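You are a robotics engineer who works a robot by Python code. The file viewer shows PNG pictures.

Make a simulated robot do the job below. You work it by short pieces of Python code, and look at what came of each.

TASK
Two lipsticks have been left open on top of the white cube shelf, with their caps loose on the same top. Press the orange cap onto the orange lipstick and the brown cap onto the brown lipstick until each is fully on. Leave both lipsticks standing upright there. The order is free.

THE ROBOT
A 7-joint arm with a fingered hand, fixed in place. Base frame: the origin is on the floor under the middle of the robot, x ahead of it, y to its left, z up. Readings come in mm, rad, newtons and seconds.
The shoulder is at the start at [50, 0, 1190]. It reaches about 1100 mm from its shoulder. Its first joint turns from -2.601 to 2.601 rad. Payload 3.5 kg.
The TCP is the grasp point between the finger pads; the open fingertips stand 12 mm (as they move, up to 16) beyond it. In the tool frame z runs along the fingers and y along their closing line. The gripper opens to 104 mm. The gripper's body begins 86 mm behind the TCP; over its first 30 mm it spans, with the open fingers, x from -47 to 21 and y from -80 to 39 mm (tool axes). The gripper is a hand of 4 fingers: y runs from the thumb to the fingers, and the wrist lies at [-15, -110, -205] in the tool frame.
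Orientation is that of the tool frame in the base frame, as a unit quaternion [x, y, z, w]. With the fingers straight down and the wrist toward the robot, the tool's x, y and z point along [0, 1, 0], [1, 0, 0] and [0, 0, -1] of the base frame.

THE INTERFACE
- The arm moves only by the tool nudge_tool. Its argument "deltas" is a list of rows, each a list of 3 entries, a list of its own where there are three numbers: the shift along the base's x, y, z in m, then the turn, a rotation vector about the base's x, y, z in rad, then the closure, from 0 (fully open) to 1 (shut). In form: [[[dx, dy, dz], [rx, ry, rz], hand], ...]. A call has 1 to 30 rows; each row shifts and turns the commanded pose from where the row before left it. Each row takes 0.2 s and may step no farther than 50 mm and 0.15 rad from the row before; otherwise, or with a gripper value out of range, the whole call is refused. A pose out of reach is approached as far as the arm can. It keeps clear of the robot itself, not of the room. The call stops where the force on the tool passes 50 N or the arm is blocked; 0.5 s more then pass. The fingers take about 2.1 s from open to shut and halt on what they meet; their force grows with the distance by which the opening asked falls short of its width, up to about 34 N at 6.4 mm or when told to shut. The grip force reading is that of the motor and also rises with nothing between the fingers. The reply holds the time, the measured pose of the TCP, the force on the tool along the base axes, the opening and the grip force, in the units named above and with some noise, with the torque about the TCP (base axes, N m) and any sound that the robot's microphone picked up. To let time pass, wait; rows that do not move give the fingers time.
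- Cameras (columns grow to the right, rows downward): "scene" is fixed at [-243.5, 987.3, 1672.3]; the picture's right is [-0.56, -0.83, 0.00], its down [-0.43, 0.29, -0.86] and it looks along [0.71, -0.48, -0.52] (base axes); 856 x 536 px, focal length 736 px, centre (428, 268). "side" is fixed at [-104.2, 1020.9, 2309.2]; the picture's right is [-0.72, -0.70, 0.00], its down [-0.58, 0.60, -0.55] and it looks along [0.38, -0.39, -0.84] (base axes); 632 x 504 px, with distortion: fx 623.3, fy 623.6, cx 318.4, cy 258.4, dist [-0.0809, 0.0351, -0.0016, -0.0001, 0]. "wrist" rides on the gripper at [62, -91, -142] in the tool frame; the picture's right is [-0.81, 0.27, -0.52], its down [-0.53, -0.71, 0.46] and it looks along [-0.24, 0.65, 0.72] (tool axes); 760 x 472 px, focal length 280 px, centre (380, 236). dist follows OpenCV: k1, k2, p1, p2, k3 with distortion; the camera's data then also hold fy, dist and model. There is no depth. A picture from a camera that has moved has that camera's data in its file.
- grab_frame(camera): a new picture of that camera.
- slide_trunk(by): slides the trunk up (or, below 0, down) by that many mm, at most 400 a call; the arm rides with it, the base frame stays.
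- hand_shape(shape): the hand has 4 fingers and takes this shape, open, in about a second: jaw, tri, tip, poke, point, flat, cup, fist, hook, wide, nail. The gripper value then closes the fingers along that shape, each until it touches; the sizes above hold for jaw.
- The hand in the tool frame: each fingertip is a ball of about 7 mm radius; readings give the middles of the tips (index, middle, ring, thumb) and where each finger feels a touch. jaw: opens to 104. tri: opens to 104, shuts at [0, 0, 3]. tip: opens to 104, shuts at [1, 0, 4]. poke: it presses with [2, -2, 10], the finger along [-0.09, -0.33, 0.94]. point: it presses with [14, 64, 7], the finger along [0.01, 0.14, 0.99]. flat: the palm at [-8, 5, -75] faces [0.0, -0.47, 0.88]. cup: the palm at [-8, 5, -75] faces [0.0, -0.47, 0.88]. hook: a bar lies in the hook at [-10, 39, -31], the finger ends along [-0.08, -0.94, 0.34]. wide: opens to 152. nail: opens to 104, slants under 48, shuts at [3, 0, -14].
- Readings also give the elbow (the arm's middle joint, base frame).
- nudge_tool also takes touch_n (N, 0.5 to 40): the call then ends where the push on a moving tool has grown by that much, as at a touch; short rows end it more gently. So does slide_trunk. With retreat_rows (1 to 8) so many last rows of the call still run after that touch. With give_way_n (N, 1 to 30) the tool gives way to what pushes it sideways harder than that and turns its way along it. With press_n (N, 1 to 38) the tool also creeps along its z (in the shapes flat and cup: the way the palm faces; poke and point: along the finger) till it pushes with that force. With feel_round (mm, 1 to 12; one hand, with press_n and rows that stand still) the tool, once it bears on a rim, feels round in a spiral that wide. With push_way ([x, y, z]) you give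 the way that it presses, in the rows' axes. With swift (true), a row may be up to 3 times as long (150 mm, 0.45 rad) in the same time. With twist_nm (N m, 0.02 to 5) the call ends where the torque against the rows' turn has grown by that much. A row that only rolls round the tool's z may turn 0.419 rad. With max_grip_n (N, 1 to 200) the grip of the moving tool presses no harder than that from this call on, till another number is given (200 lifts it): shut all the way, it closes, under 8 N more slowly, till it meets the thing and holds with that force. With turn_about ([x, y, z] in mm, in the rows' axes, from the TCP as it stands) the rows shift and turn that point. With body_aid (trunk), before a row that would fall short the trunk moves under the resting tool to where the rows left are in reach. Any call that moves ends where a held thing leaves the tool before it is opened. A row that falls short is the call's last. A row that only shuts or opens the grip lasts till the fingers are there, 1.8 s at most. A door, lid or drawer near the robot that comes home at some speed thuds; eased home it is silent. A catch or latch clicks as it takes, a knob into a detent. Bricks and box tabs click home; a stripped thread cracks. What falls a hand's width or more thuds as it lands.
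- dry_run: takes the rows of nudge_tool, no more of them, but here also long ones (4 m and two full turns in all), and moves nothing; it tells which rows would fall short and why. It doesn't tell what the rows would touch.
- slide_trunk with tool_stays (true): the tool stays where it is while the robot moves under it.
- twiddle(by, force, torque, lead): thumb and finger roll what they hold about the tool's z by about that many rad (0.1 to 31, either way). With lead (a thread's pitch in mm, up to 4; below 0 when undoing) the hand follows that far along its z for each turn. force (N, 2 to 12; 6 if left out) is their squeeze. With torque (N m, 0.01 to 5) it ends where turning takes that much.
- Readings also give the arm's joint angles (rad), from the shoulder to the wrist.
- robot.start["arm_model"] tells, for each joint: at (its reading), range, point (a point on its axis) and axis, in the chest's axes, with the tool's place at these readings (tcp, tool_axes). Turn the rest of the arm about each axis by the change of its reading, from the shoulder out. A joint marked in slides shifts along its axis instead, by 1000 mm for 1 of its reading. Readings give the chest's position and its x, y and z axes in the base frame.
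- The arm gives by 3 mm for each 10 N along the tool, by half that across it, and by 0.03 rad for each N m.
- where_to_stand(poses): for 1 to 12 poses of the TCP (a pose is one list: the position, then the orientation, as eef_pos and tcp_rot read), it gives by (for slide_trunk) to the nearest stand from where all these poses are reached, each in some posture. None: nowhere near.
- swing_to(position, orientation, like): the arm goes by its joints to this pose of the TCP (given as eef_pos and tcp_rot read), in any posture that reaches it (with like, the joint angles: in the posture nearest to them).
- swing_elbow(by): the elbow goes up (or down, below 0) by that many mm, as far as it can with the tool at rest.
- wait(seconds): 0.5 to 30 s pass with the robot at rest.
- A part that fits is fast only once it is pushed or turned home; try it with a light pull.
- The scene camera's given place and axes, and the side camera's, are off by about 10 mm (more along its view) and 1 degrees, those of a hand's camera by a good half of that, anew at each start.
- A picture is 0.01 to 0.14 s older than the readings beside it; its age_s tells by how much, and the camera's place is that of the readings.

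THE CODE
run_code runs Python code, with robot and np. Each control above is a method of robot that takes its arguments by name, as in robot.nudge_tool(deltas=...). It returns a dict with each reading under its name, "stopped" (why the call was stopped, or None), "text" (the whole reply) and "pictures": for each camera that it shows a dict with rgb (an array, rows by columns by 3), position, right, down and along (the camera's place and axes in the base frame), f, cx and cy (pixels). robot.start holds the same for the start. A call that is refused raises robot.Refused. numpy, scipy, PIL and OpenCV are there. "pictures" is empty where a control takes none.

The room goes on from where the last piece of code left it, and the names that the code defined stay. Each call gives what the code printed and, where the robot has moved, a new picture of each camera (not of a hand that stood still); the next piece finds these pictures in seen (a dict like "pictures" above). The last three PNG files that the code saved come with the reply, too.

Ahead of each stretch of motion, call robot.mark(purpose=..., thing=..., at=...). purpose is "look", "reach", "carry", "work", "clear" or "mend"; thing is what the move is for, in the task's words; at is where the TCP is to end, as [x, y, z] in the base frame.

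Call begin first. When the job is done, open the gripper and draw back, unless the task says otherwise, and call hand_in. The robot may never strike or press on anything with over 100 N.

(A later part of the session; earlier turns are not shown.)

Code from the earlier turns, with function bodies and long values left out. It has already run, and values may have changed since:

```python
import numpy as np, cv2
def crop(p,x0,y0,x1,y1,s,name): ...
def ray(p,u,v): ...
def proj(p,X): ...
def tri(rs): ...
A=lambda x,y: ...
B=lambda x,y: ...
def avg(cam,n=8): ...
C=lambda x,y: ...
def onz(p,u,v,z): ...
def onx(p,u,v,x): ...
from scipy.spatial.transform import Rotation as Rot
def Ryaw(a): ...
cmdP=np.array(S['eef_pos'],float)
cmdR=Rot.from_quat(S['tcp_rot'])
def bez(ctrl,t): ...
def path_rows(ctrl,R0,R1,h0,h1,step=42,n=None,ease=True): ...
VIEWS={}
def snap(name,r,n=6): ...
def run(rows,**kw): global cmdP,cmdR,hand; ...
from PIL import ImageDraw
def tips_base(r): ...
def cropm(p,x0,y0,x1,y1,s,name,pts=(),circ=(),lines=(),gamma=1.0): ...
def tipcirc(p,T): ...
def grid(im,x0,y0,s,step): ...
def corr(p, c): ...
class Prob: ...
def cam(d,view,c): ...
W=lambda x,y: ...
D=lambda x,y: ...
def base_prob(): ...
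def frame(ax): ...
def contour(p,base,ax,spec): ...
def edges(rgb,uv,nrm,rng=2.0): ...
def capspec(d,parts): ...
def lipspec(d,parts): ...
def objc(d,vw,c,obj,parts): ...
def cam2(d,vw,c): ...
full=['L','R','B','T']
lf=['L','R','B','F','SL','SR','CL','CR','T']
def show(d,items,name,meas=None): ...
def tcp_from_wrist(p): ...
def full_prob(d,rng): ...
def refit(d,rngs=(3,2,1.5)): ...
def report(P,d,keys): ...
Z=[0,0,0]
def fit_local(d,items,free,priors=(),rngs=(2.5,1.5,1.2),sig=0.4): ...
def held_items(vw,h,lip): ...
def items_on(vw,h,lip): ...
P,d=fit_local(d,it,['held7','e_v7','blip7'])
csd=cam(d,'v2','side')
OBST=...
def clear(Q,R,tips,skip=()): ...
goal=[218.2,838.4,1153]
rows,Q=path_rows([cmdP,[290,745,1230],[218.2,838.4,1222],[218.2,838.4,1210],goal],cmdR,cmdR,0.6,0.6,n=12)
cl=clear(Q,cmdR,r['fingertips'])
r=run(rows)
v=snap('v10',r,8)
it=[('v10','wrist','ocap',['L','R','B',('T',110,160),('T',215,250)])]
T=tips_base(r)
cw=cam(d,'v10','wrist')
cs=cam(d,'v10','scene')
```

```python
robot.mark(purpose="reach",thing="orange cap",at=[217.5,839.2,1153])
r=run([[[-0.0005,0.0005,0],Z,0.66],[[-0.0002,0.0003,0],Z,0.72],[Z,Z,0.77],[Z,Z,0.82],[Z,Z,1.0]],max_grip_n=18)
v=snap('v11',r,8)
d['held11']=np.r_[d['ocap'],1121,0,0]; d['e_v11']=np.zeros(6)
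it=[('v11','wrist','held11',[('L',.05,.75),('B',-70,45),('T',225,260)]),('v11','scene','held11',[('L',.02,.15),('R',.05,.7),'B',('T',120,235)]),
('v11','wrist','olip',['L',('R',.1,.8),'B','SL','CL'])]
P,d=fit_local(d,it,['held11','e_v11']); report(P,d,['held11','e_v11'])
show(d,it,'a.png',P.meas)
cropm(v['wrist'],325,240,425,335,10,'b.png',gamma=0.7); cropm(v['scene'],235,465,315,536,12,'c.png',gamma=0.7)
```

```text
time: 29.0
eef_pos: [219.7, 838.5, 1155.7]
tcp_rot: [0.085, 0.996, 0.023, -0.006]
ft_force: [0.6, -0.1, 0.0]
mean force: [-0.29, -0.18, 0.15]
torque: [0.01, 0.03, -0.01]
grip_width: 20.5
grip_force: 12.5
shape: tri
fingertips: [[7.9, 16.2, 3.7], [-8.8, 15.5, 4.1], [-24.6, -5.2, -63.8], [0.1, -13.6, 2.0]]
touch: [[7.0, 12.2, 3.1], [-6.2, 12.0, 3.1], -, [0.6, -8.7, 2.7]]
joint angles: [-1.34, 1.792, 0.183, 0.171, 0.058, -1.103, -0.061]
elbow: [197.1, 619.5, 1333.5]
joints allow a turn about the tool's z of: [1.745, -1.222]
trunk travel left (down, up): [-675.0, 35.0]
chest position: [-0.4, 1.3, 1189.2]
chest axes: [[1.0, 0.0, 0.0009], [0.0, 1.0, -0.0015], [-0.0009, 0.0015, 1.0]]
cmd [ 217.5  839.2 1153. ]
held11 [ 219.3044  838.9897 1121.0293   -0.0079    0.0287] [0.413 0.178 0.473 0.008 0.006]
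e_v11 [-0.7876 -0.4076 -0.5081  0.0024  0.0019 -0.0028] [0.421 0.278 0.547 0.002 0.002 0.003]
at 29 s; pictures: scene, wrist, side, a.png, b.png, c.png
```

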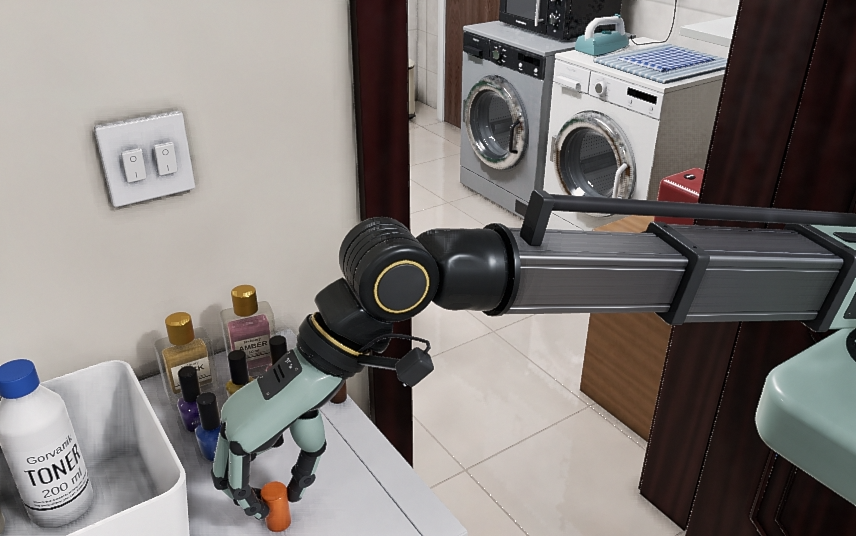

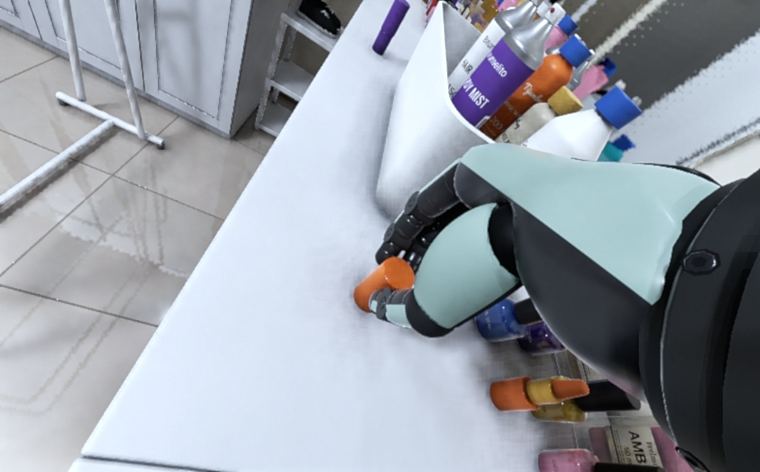

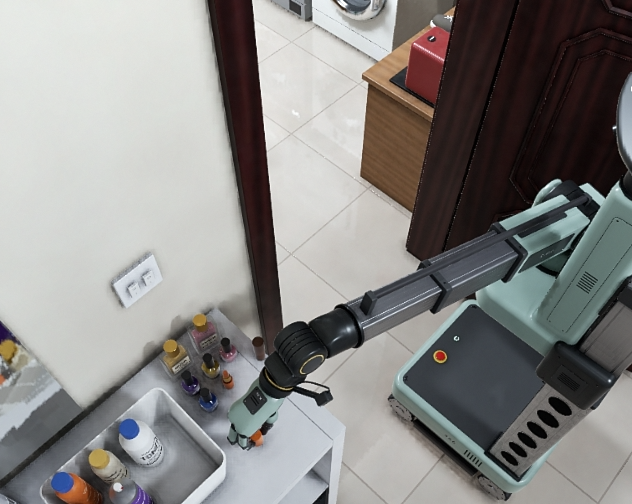

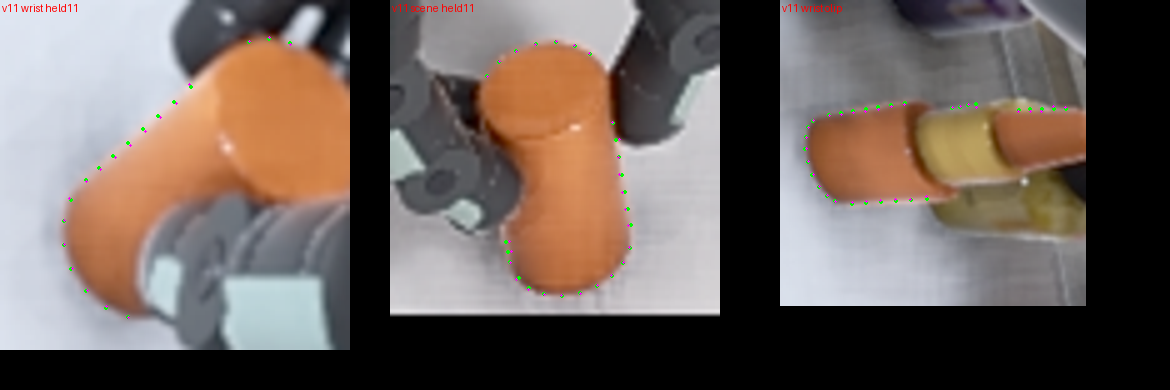

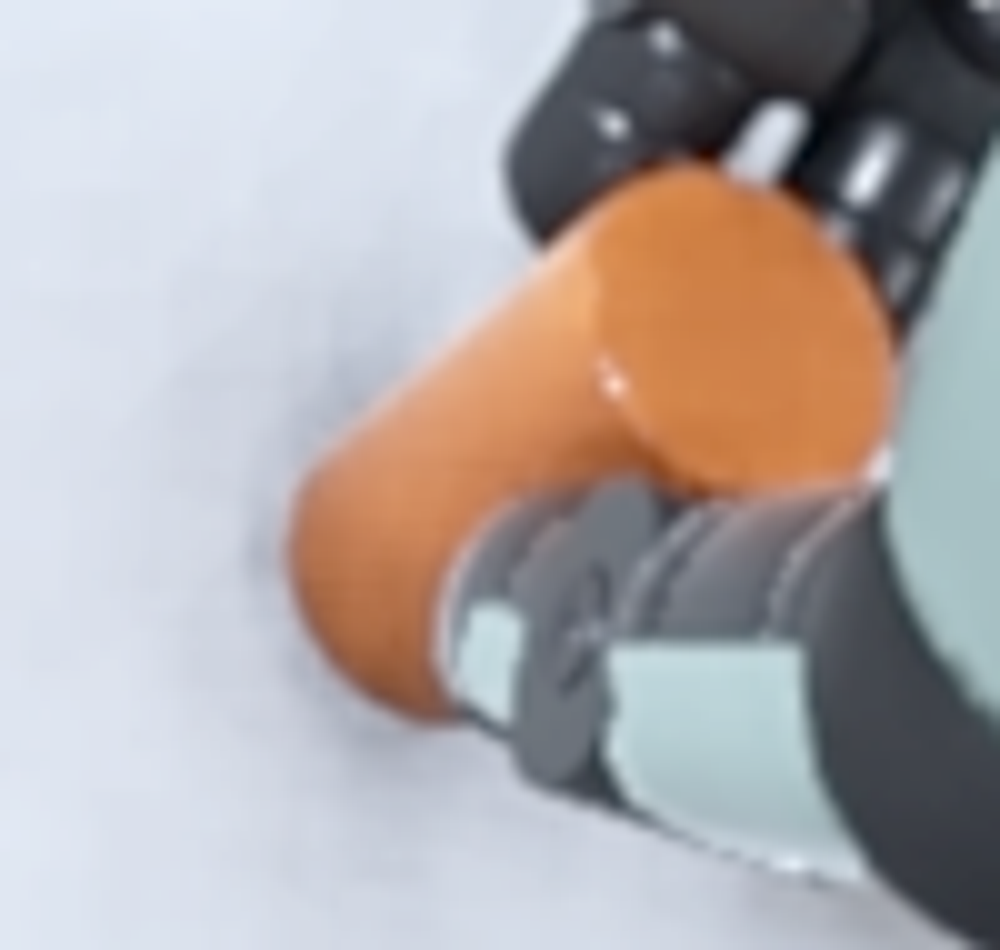

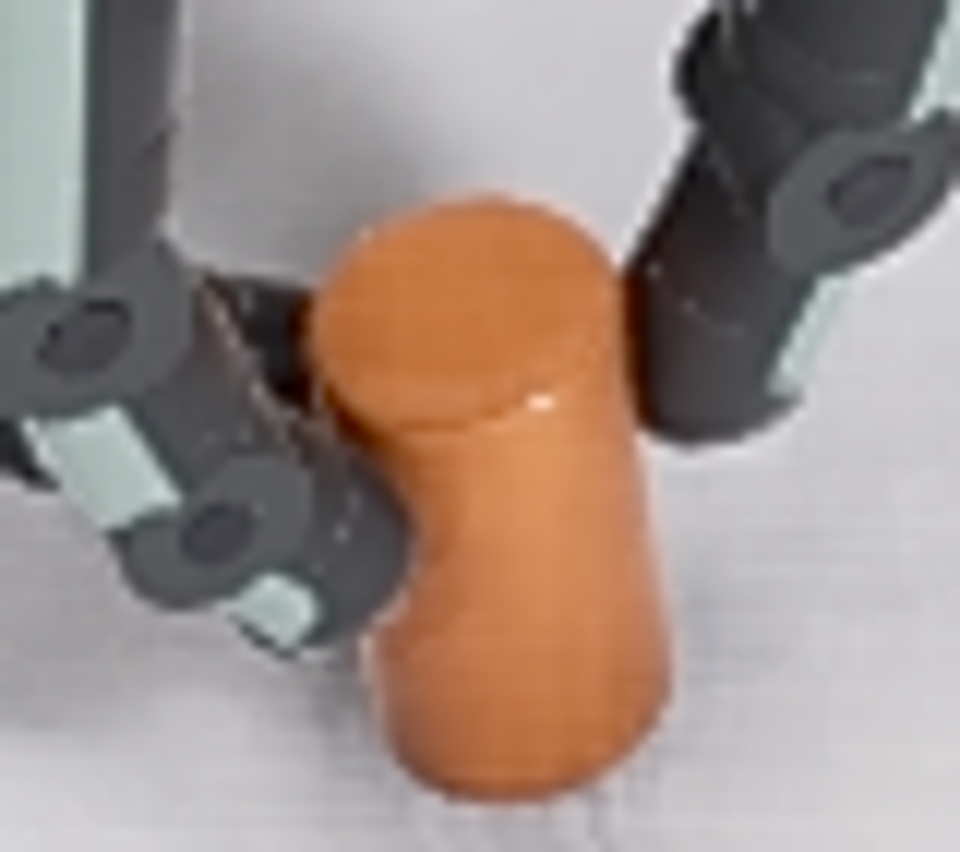

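```python
goal=[342.1,797.8,1224]
robot.mark(purpose="carry",thing="orange cap",at=goal)
R1=Rot.from_rotvec([0.026,0.006,0])*cmdR
rows,Q=path_rows([cmdP,[217.5,838,1222],[290,812,1243],goal],cmdR,R1,1,1,n=10)
r=run(rows); v=snap('v12',r,8)
d['held12']=np.r_[d['olip'],1192,0,0]; d['e_v12']=np.zeros(6)
it=[('v12','wrist','held12',[('L',.05,.75),('B',-75,-40),('B',10,45),('T',225,260)]),('v12','scene','held12',[('L',.05,.2),('R',.05,.62),('B',-70,-25),('B',25,70),('T',125,235)]),
('v12','wrist','olip',['L','R','B','F','SL','SR'])]
P,d=fit_local(d,it,['held12','e_v12']); report(P,d,['held12','e_v12']); print('offset',d['held12'][:2]-d['olip'])
show(d,it,'a.png',P.meas)
cropm(v['wrist'],300,230,440,360,8,'b.png',gamma=0.7); cropm(v['scene'],200,310,300,445,8,'c.png',gamma=0.7)
```

```text
time: 32.3
eef_pos: [343.1, 796.3, 1223.9]
tcp_rot: [0.086, 0.996, 0.035, -0.012]
ft_force: [0.4, -0.4, -0.7]
torque: [-0.01, 0.0, 0.0]
grip_width: 18.2
grip_force: 12.3
shape: tri
fingertips: [[7.5, 14.6, 4.7], [-8.8, 15.5, 4.1], [-25.2, -4.5, -65.7], [0.1, -13.6, 2.0]]
touch: [[5.6, 11.3, 4.0], [-7.9, 13.0, 2.8], -, [0.1, -9.5, 2.4]]
joint angles: [-1.157, 1.88, 0.188, 0.176, 0.197, -1.19, -0.241]
elbow: [305.3, 581.4, 1391.2]
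joints allow a turn about the tool's z of: [1.745, -1.047]
trunk travel left (down, up): [-675.0, 35.0]
chest position: [-0.2, 1.3, 1189.2]
chest axes: [[1.0, 0.0, 0.0007], [0.0, 1.0, -0.0015], [-0.0007, 0.0015, 1.0]]
cmd [ 342.1  797.8 1224. ]
held12 [ 341.356   798.9058 1191.3465    0.0034   -0.0326] [0.23  0.2   0.253 0.01  0.01 ]
e_v12 [-0.2782  0.4812 -0.2262 -0.0032  0.0015  0.    ] [0.295 0.345 0.547 0.003 0.002 0.003]
res v12 scene held12 [-2.5 -2.2 -2.3 -1.2 -1.3 -2.  -0.6 -1.  -0.4 -2.6 -0.2  0.5 -0.3 -0.2 -1.1  1.4 -2.5  0.7 -0.3 -0.6 -1.9]
res v12 wrist olip [-1.  -0.8 -0.5 -0.5 -0.3 -0.2 -1.2 -0.8 -1.2 -1.4 -1.6 -1.9 -1.7 -2.  -1.8 -0.4  0.3  0.5  1.2  1.2  1.   1.4  1.1 -2.3 -3.3 -0.9 -1.1  2.  -1.8  1.7  0.7
 -0.6 -0.1 -0.3 -0.6 -0.4]
offset [-2.34985663 -0.60697094]
at 32 s; pictures: scene, wrist, side, a.png, b.png, c.png
```

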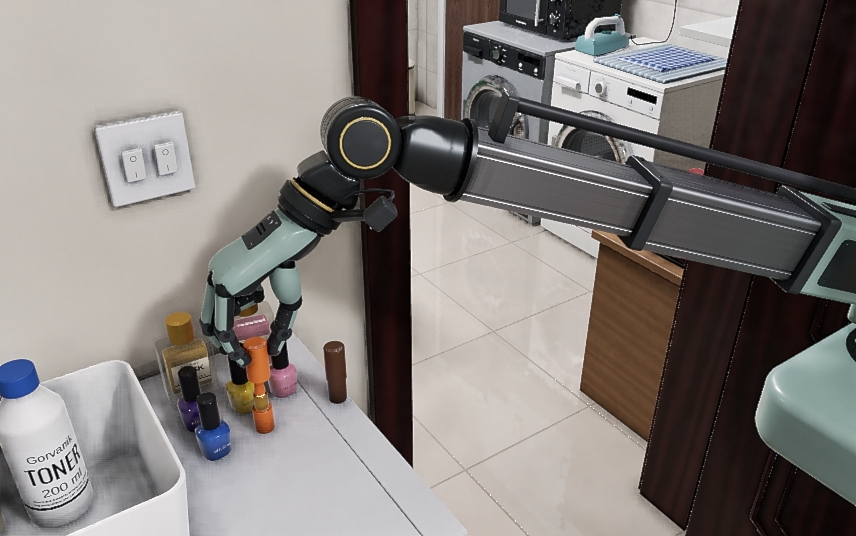

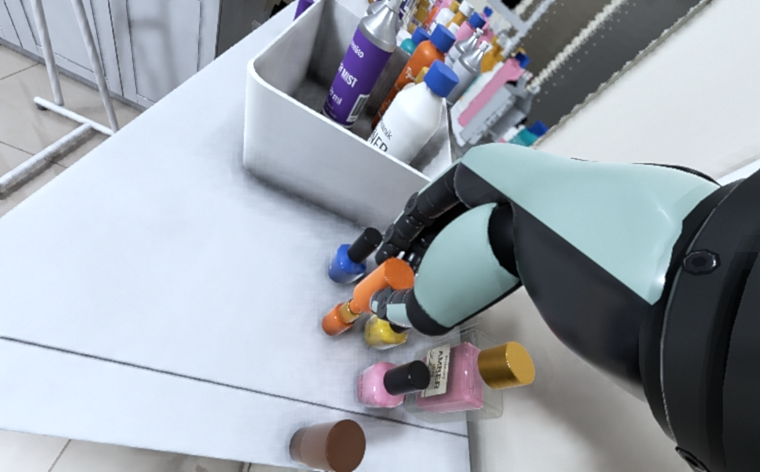

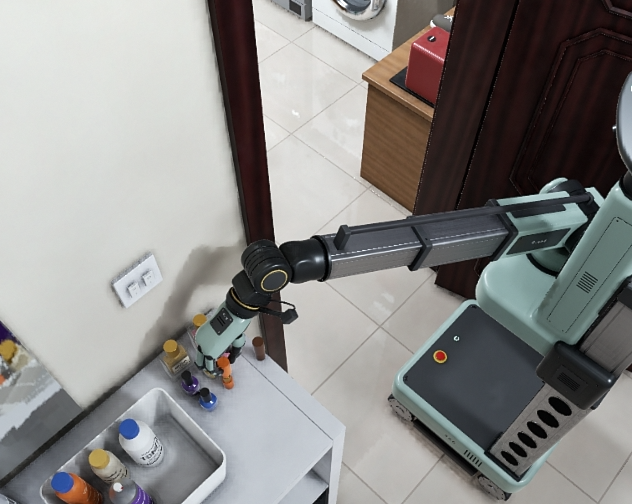

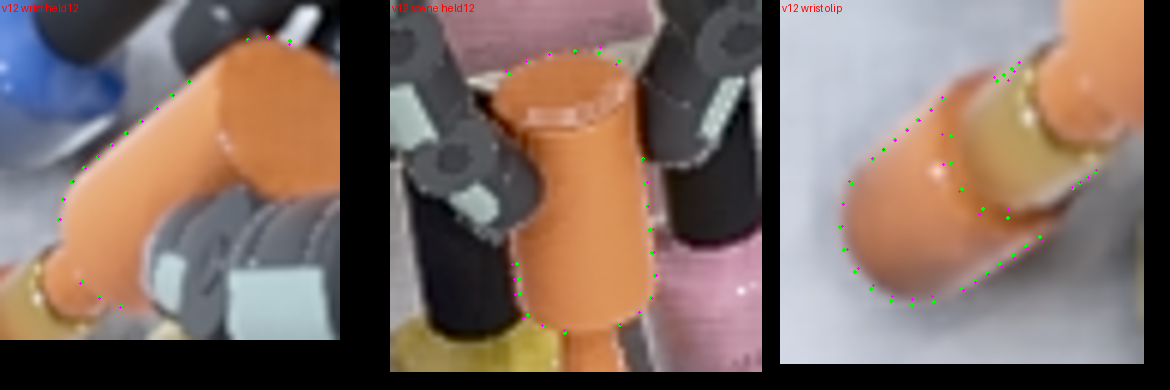

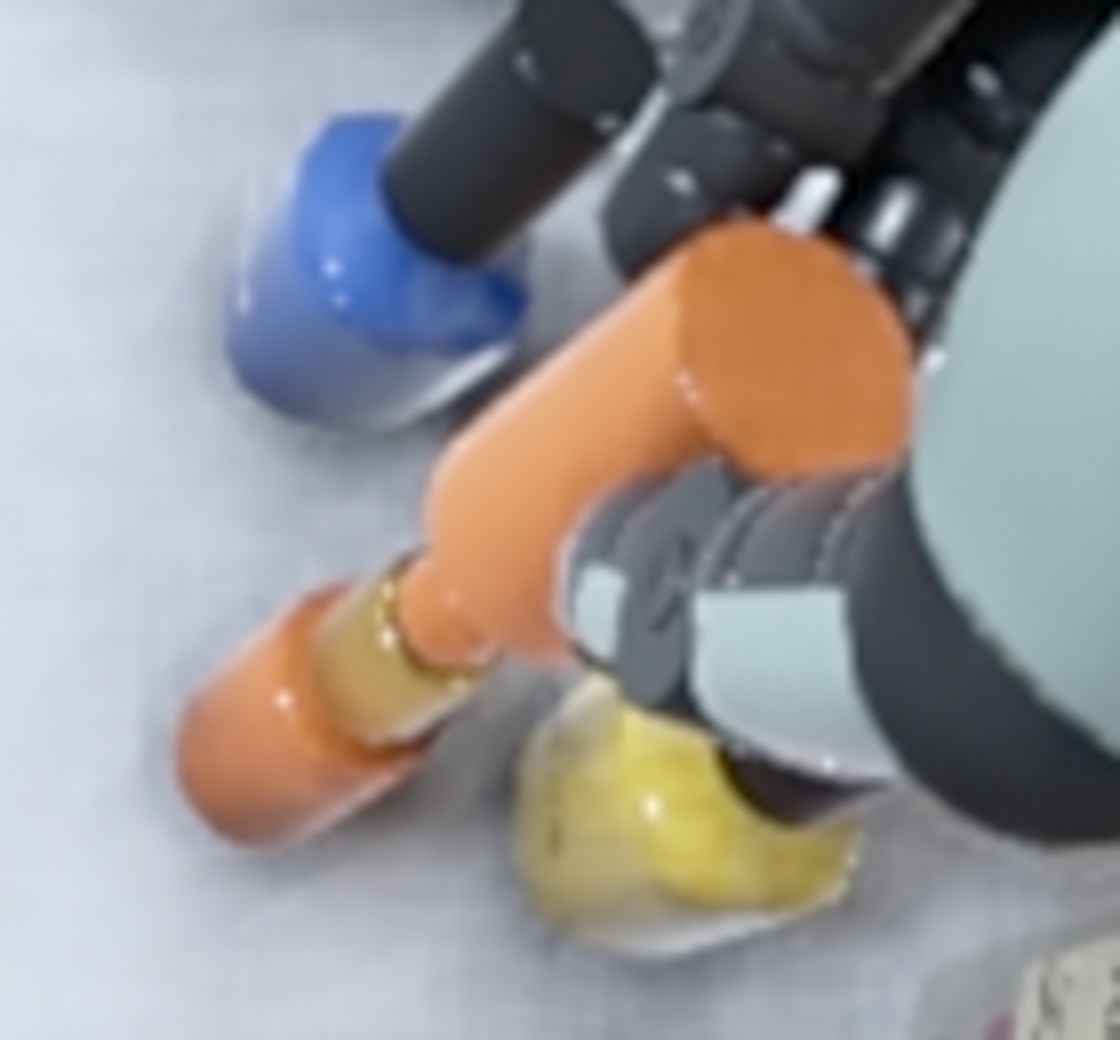

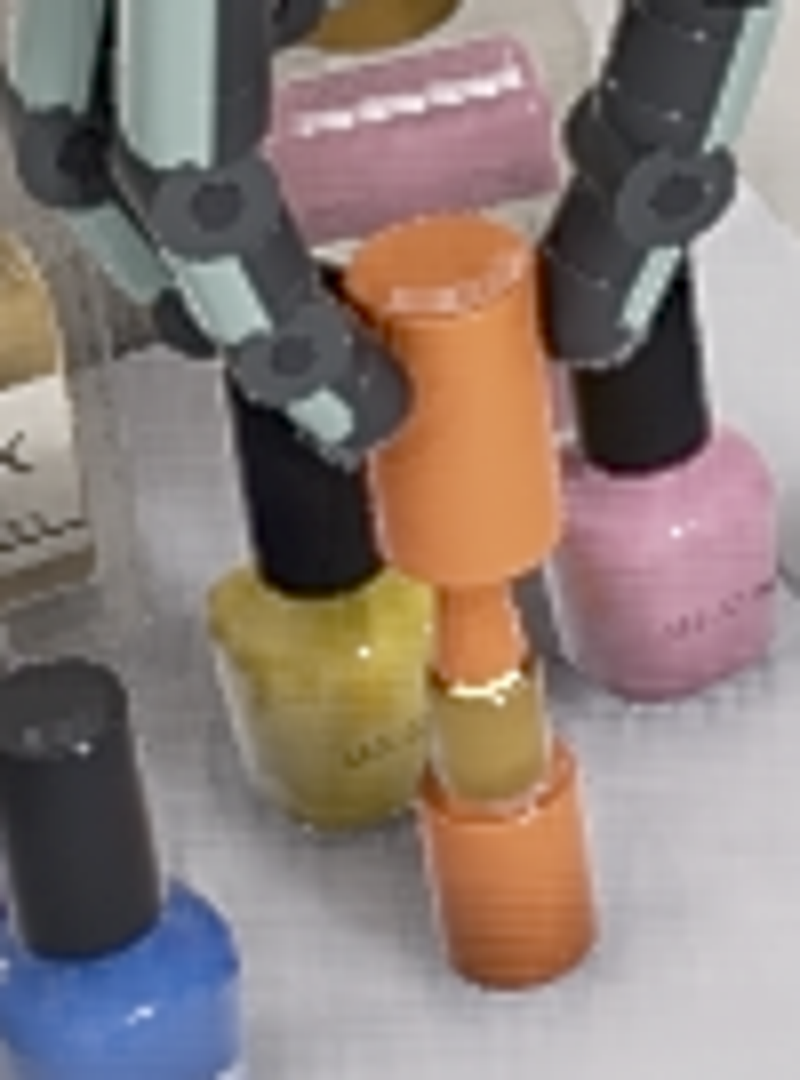

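```python
d['heldB']=np.r_[d['blip'],1150.4,0,0]
d['held12']=np.r_[342,799,1191.5,0,0]; d['e_v12']=np.zeros(6)
it=[('v12','wrist','held12',[('L',.05,.75),('B',-75,-50),('B',28,48),('T',205,260),('T',105,130)]),('v12','scene','held12',[('L',.05,.4),('R',.05,.62),('B',-75,-25),('B',25,70),('T',125,235)]),
('v12','wrist','olip',['L',('B',-70,55),'SL']),('v12','wrist','heldB',['L','T']),('v12','wrist','blip',[('B',-60,30)]),('v12','scene','olip',['L','R','B'])]
P,d=fit_local(d,it,['held12','e_v12'],rngs=(2.5,2,1.5,1.2)); report(P,d,['held12','e_v12']); print('offset',d['held12'][:2]-d['olip'])
def overlay(d,vw,c,box,s,name,objs):
    im=cropm(VIEWS[vw][c],*box,s,None,gamma=0.8); dr=ImageDraw.Draw(im)
    for o,parts in objs:
        uv,n=objc(d,vw,c,o,parts)
        for u,w in uv: dr.ellipse([(u-box[0])*s-2,(w-box[1])*s-2,(u-box[0])*s+2,(w-box[1])*s+2],fill=(0,255,0))
    im.save(name)
overlay(d,'v12','wrist',(315,250,425,345),12,'b.png',[('held12',full),('olip',lf)])
overlay(d,'v12','scene',(230,330,290,440),12,'c.png',[('held12',full),('olip',lf)])
show(d,it,'a.png',P.meas)
```

```text
held12 [ 341.2898  798.8302 1191.1485    0.0124   -0.0356] [0.232 0.201 0.256 0.008 0.01 ]
e_v12 [-0.5019  0.1489 -0.8292 -0.0013 -0.0048  0.0033] [0.28  0.109 0.366 0.002 0.002 0.002]
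res v12 scene held12 [-2.6 -2.5 -2.9  0.3 -1.  -1.  -1.6 -0.4 -0.8 -0.2 -2.4 -0.   0.6  0.   0.1 -0.7  1.6 -2.5  0.6 -0.4 -0.8 -2. ]
res v12 wrist blip [-1.8 -1.2 -0.9 -0.5 -1.3]
res v12 scene olip [ 0.9  0.2  1.   0.4 -2.8 -2.9 -3.   0.2  0.2  0.2  0.4  0.   0.6  0.6 -0.4 -0.1  0.   0.5  0.4  0.3  0.3  0.3  0.2]
offset [-2.41611715 -0.68261244]
at 32 s; pictures: b.png, c.png, a.png
```

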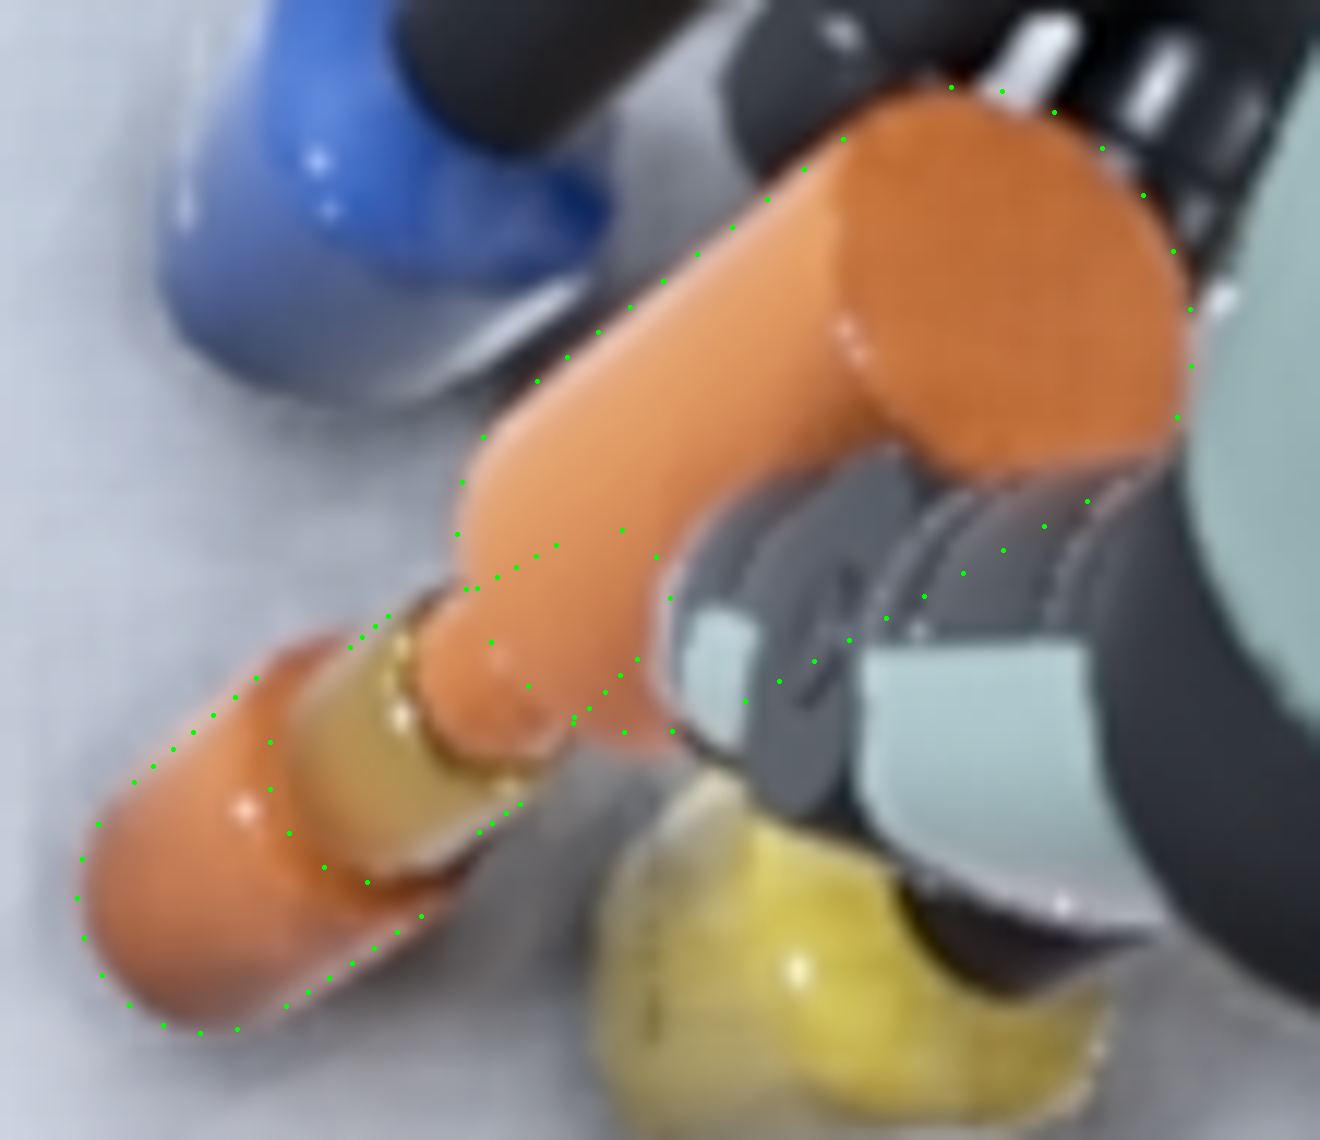

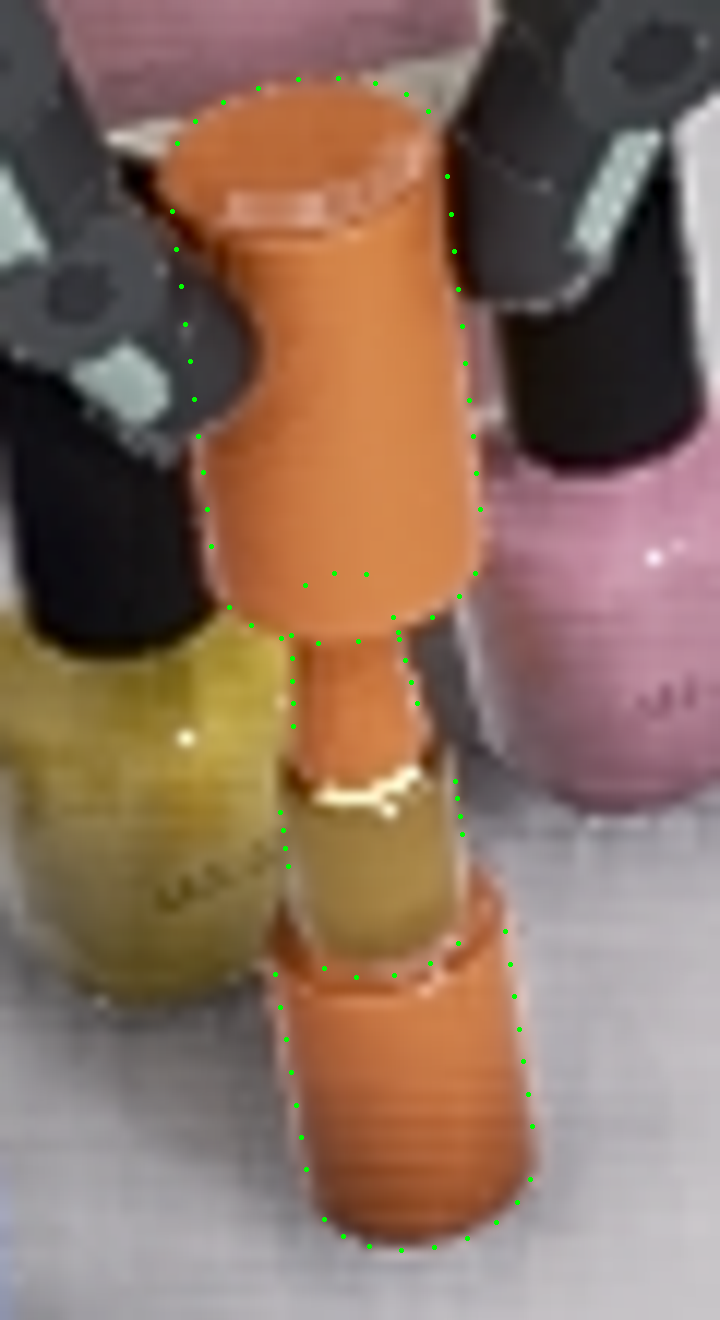

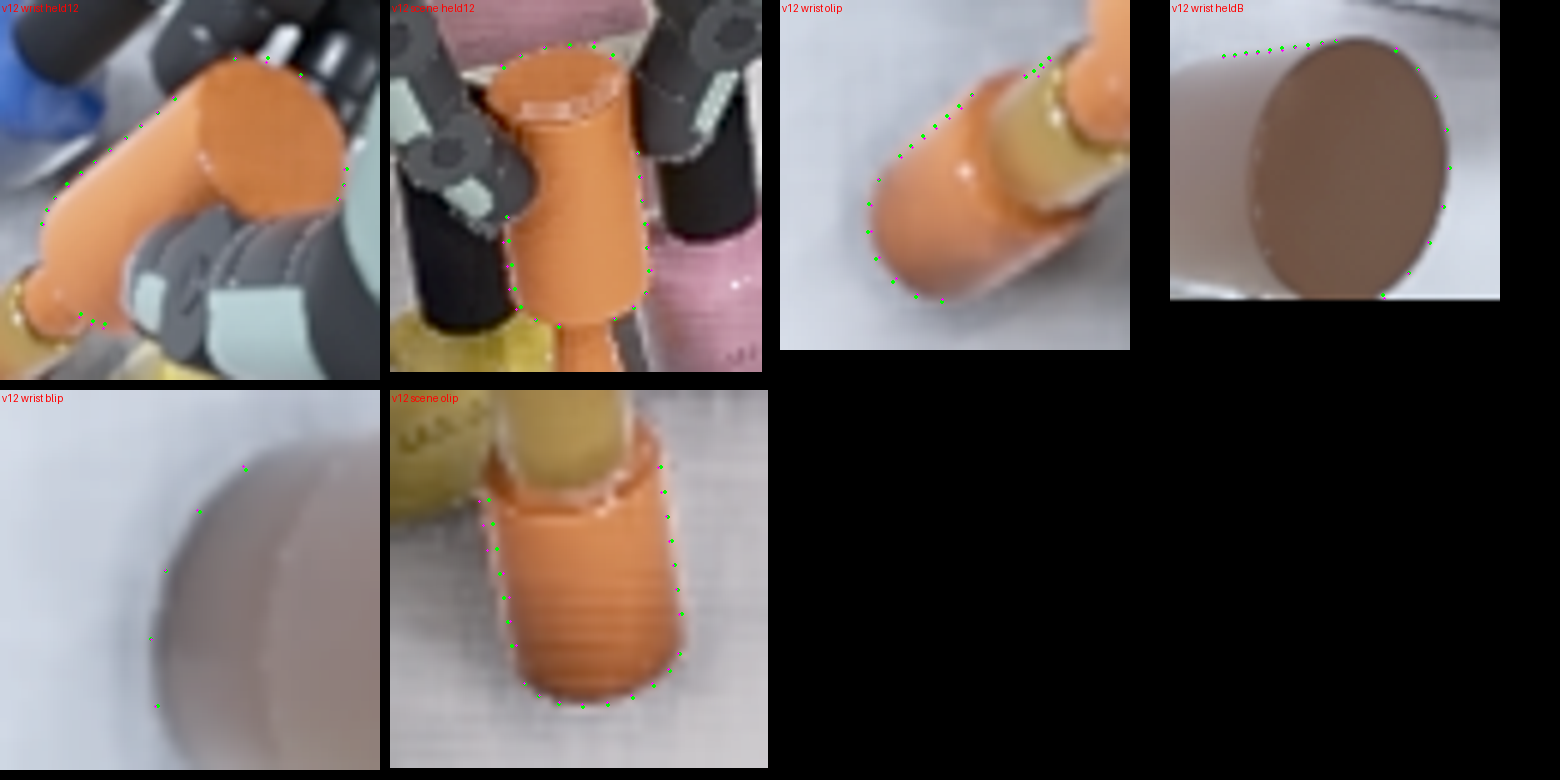

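```python
robot.mark(purpose="carry",thing="orange cap",at=[343.7,798.2,1189])
r=run([[[0.0011,0.0003,-0.002],Z,1],[[0.0005,0.0001,-0.004],Z,1]]+[[[0,0,-0.005],Z,1]]*2+[[[0,0,-0.003],Z,1]]*5+[[[0,0,-0.002],Z,1]]*2,touch_n=2.5)
v=snap('v13',r,10)
d['held13']=np.r_[d['olip'],1156,0,0]; d['e_v13']=np.zeros(6)
it=[('v13','wrist','held13',[('L',.05,.75),('T',205,260),('T',105,130)]),('v13','scene','held13',[('L',.05,.4),('R',.05,.62),('T',115,240)]),
('v13','wrist','olip',[('L',.1,.8),('B',-70,55)]),('v13','wrist','heldB',['L',('T',115,200)])]
P,d=fit_local(d,it,['held13','e_v13'],rngs=(2.5,2,1.5,1.2)); report(P,d,['held13','e_v13']); print('offset',d['held13'][:2]-d['olip'])
overlay(d,'v13','wrist',(325,245,425,335),12,'b.png',[('held13',full),('olip',['L','R','B'])])
overlay(d,'v13','scene',(235,355,290,440),14,'c.png',[('held13',full),('olip',['L','R','B'])])
cropm(v['scene'],235,355,290,440,14,'a.png',gamma=0.8)
```

```text
time: 35.2
eef_pos: [344.5, 797.2, 1189.4]
tcp_rot: [0.086, 0.996, 0.036, -0.012]
ft_force: [-0.7, 0.0, -0.9]
torque: [0.02, 0.03, 0.01]
grip_width: 18.0
grip_force: 12.2
shape: tri
fingertips: [[9.5, 15.3, 3.3], [-8.8, 15.5, 4.1], [-25.2, -4.5, -65.7], [0.1, -13.6, 2.0]]
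touch: [[7.0, 10.6, 3.2], [-6.8, 10.2, 3.4], -, [0.2, -8.9, 1.9]]
joint angles: [-1.155, 1.834, 0.185, 0.173, 0.202, -1.147, -0.251]
elbow: [307.9, 577.5, 1361.9]
joints allow a turn about the tool's z of: [1.92, -1.047]
trunk travel left (down, up): [-675.0, 35.0]
chest position: [-0.2, 1.2, 1189.2]
chest axes: [[1.0, 0.0, 0.0007], [0.0, 1.0, -0.0015], [-0.0007, 0.0015, 1.0]]
cmd [ 343.7  798.2 1189. ]
code11:28: RuntimeWarning: invalid value encountered in divide
  out.append(q+n*(ww@ss)/ww.sum()); wt.append(gq[i])
Traceback (most recent call last):
  File "code28", line 8, in <module>
    P,d=fit_local(d,it,['held13','e_v13'],rngs=(2.5,2,1.5,1.2)); report(P,d,['held13','e_v13']); print('offset',d['held13'][:2]-d['olip'])
        ~~~~~~~~~^^^^^^^^^^^^^^^^^^^^^^^^^^^^^^^^^^^^^^^^^^^^^^
  File "code15", line 16, in fit_local
    d={**d,**P.solve()}
             ~~~~~~~^^
  File "code8", line 21, in solve
    o=least_squares(F,x0,x_scale='jac',loss=loss,f_scale=2.0,max_nfev=60)
ValueError: Residuals are not finite in the initial point.
at 35 s; pictures: scene, wrist, side
```

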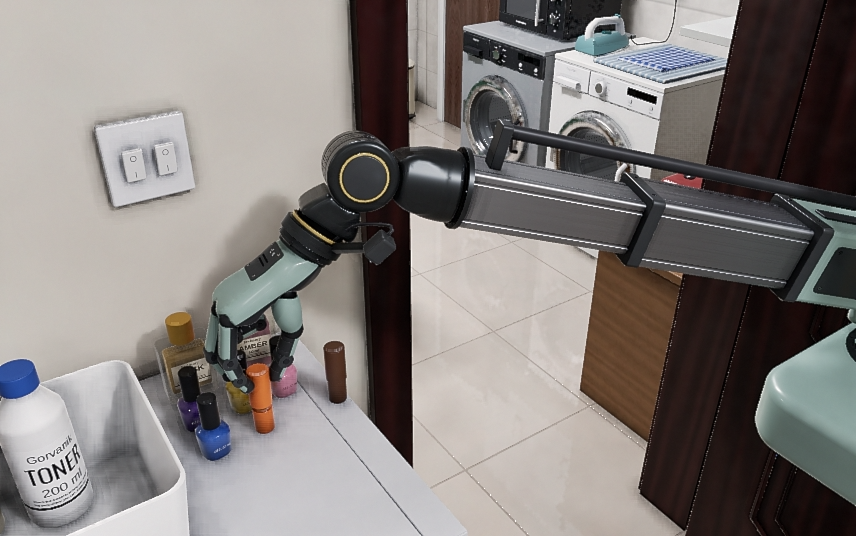

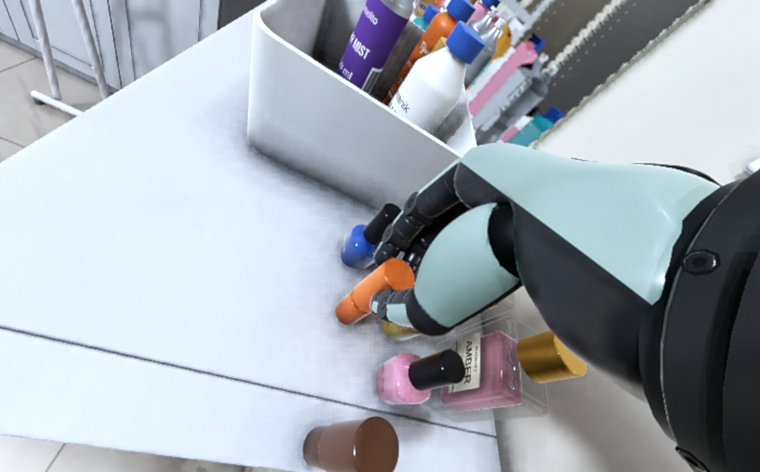

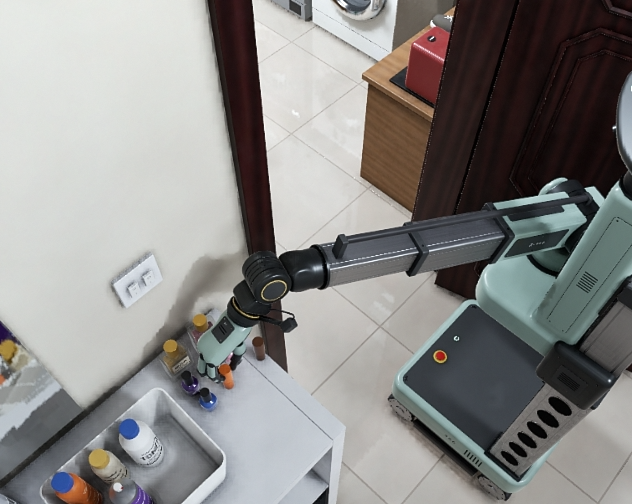

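```python
it=[('v13','wrist','held13',[('L',.05,.75),('T',205,260),('T',105,130)]),('v13','scene','held13',[('L',.05,.4),('R',.05,.62),('T',115,240)]),
('v13','wrist','olip',[('L',.1,.8),('B',-70,55)]),('v13','wrist','heldB',['L',('T',200,250)])]
P,d=fit_local(d,it,['held13','e_v13'],rngs=(2.5,2,1.5,1.2)); report(P,d,['held13','e_v13']); print('offset',d['held13'][:2]-d['olip'])
overlay(d,'v13','wrist',(325,245,425,335),12,'b.png',[('held13',full),('olip',['L','R','B'])])
overlay(d,'v13','scene',(235,355,290,440),14,'c.png',[('held13',full),('olip',['L','R','B'])])
cropm(v['scene'],190,320,310,465,8,'a.png',gamma=0.7)
# middle finger's end knuckle at opening 41 mm (view v2), relative to the TCP
cs=cam(d,'v2','scene')
for x in (232,238,244): print(x,(onx(cs,310+45/9,390+640/9,x)-VIEWS['v2']['r']['eef_pos']).round())
print(d['blue top'])
```

```text
held13 [ 342.4629  799.6367 1156.7847    0.0419   -0.0325] [0.291 0.237 0.261 0.012 0.011]
e_v13 [ 0.0038  0.8635 -0.6053 -0.0006 -0.0005 -0.0009] [0.232 0.088 0.378 0.002 0.003 0.002]
res v13 wrist held13 [ 0.9  0.7 -0.  -0.1 -0.4 -1.1 -1.2 -2.1  0.9  1.5 -0.1 -3.   0.8 -2.9]
res v13 scene held13 [-3.2 -0.1  0.5 -2.4  0.1 -0.4 -1.8 -0.7 -1.4 -0.1  0.4  0.3  1.2 -0.3 -0.3  0.1 -2.1]
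offset [-1.24293761  0.12385993]
232 [11. 46.  8.]
238 [17. 43.  2.]
244 [23. 41. -5.]
[ 340.11569617  854.40584521 1191.27982985]
at 35 s; pictures: b.png, c.png, a.png
```

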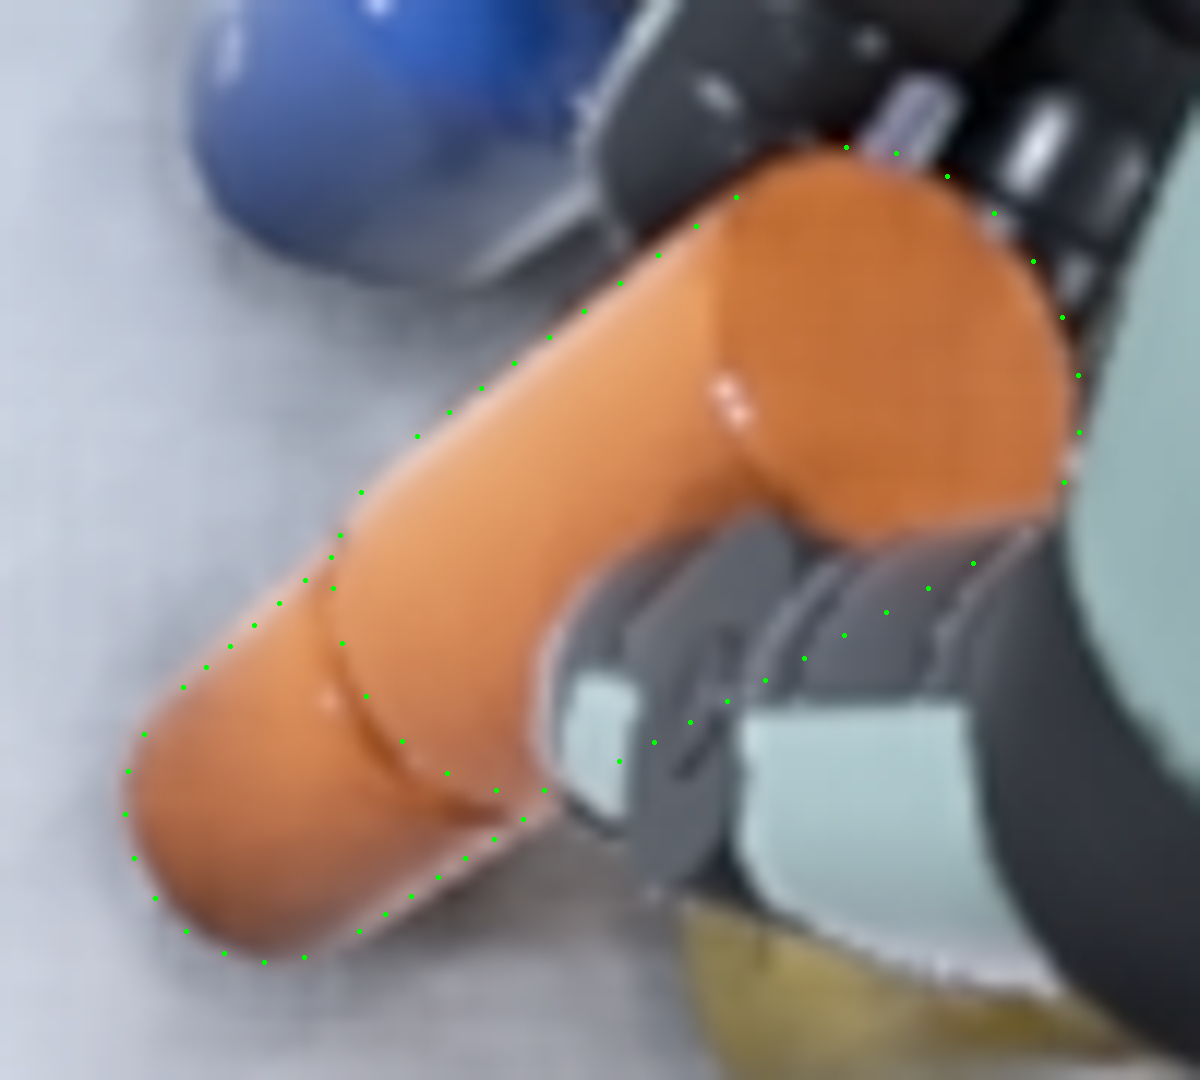

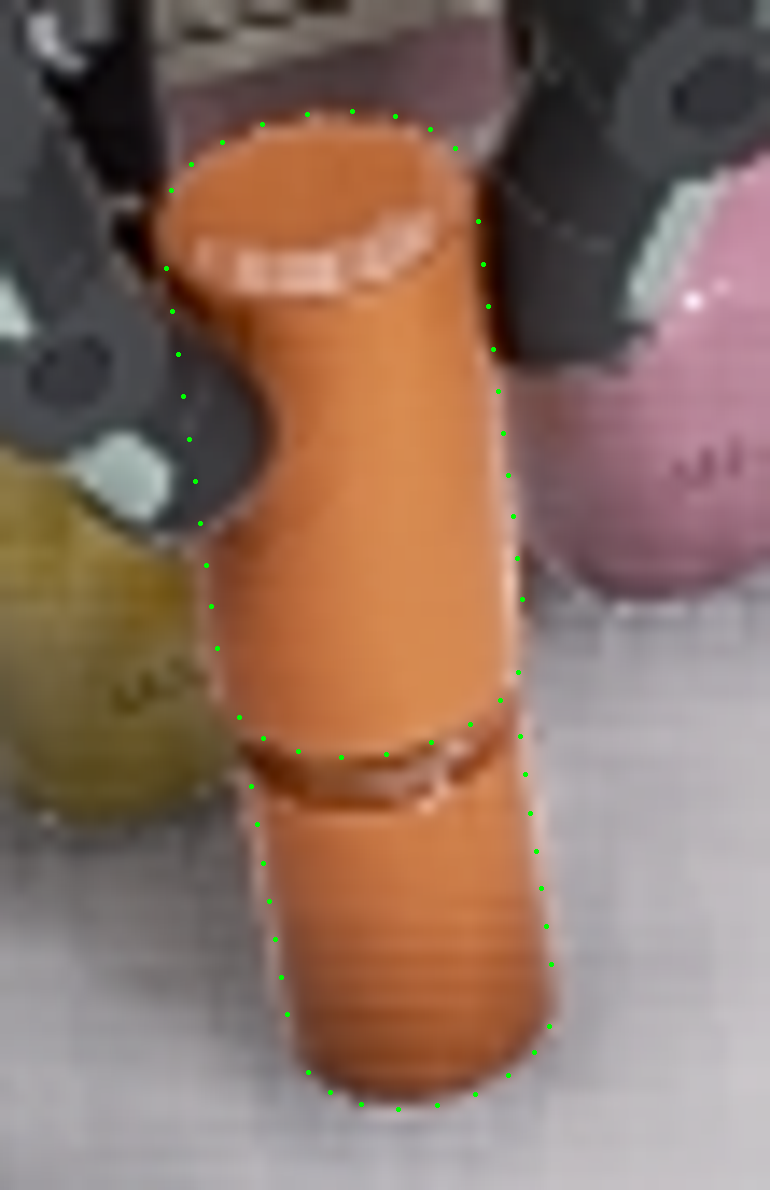

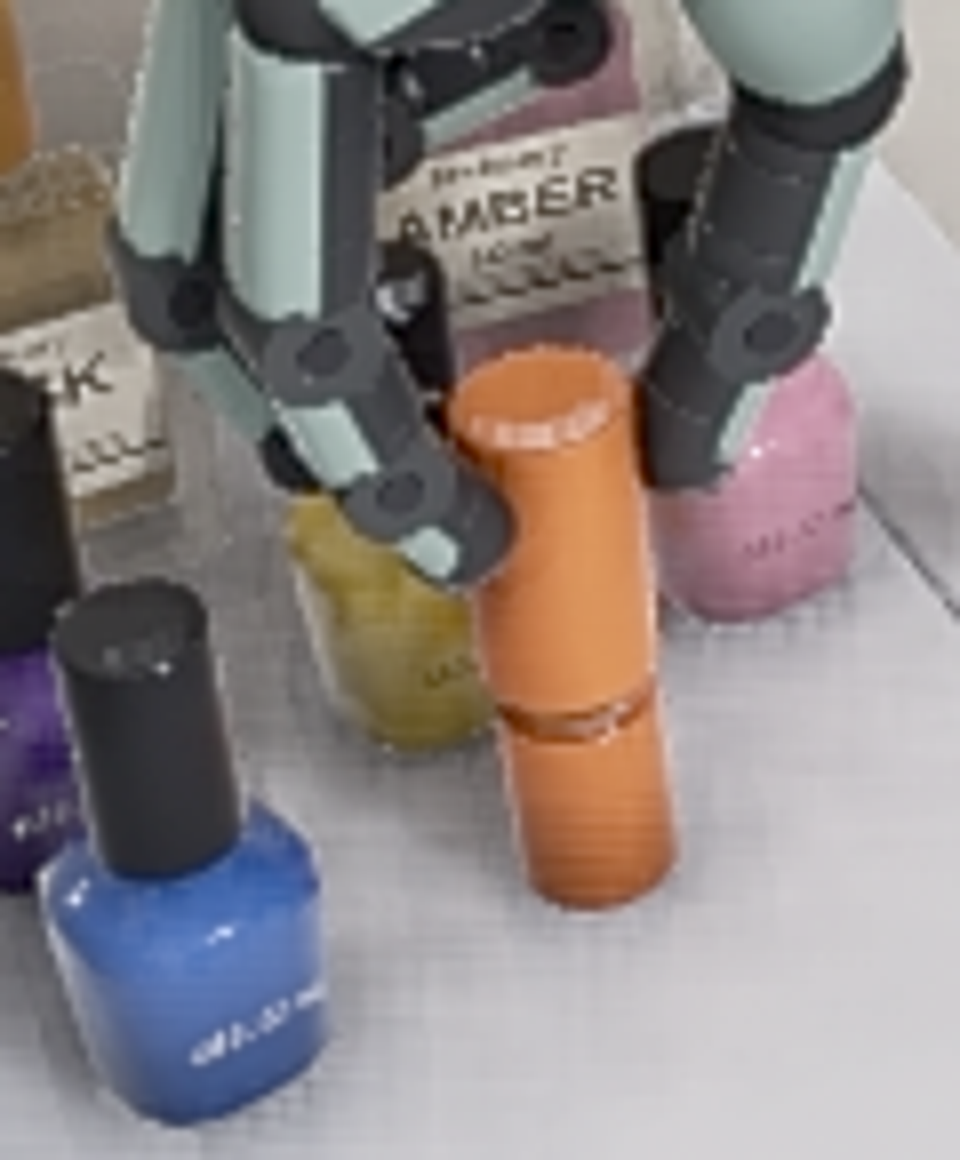

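```python
robot.mark(purpose="work",thing="orange cap onto the orange lipstick",at=[344.2,798.4,1180])
r=run([[[0.0003,0.0001,-0.002],Z,1],[[0.0002,0.0001,-0.002],Z,1],[[0,0,-0.0014],Z,1]])
r=run([[[0,0,-0.0005],Z,1]]+[[Z,Z,1]]*5,press_n=12,push_way=[0,0,-1])
v=snap('v14',r,8)
cropm(v['scene'],235,355,290,440,14,'c.png',gamma=0.8); cropm(v['wrist'],325,245,425,335,12,'b.png',gamma=0.8)
```

```text
time: 36.6
eef_pos: [346.6, 796.9, 1184.4]
tcp_rot: [0.085, 0.996, 0.035, -0.012]
ft_force: [-1.0, -0.7, 1.3]
torque: [-0.02, 0.0, -0.01]
grip_width: 17.1
grip_force: 13.3
shape: tri
fingertips: [[9.5, 15.3, 3.3], [-8.3, 14.8, 3.3], [-25.2, -4.5, -65.7], [0.1, -13.6, 2.0]]
touch: [[7.8, 11.7, 3.1], [-7.7, 10.9, 4.0], -, [0.1, -8.2, 3.2]]
joint angles: [-1.154, 1.827, 0.185, 0.173, 0.204, -1.14, -0.253]
elbow: [309.1, 582.2, 1354.5]
joints allow a turn about the tool's z of: [1.92, -1.047]
trunk travel left (down, up): [-675.0, 35.0]
chest position: [-0.3, 1.1, 1189.2]
chest axes: [[1.0, 0.0, 0.0007], [0.0, 1.0, -0.0014], [-0.0007, 0.0014, 1.0]]
cmd [ 344.2  798.4 1183.6]
time: 38.2
eef_pos: [344.9, 797.9, 1183.6]
tcp_rot: [0.086, 0.995, 0.038, -0.012]
ft_force: [0.5, -0.9, 12.1]
mean force: [0.03, 0.16, 9.15]
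torque: [-0.03, -0.01, 0.01]
grip_width: 19.1
grip_force: 18.6
shape: tri
fingertips: [[8.2, 14.7, 3.0], [-8.3, 14.8, 3.3], [-25.2, -4.5, -65.7], [0.8, -14.1, 1.6]]
touch: [[7.0, 11.0, 2.4], [-6.6, 11.7, 3.9], -, [0.9, -8.5, 2.7]]
joint angles: [-1.155, 1.824, 0.183, 0.173, 0.204, -1.133, -0.255]
elbow: [306.6, 581.7, 1354.7]
joints allow a turn about the tool's z of: [1.92, -1.047]
trunk travel left (down, up): [-675.0, 35.0]
chest position: [-1.2, -0.3, 1189.4]
chest axes: [[1.0, 0.0, 0.0011], [0.0, 1.0, -0.0005], [-0.0011, 0.0005, 1.0]]
heard: snap
cmd [ 344.2  798.4 1183.1]
at 38 s; pictures: scene, wrist, side, c.png, b.png
```

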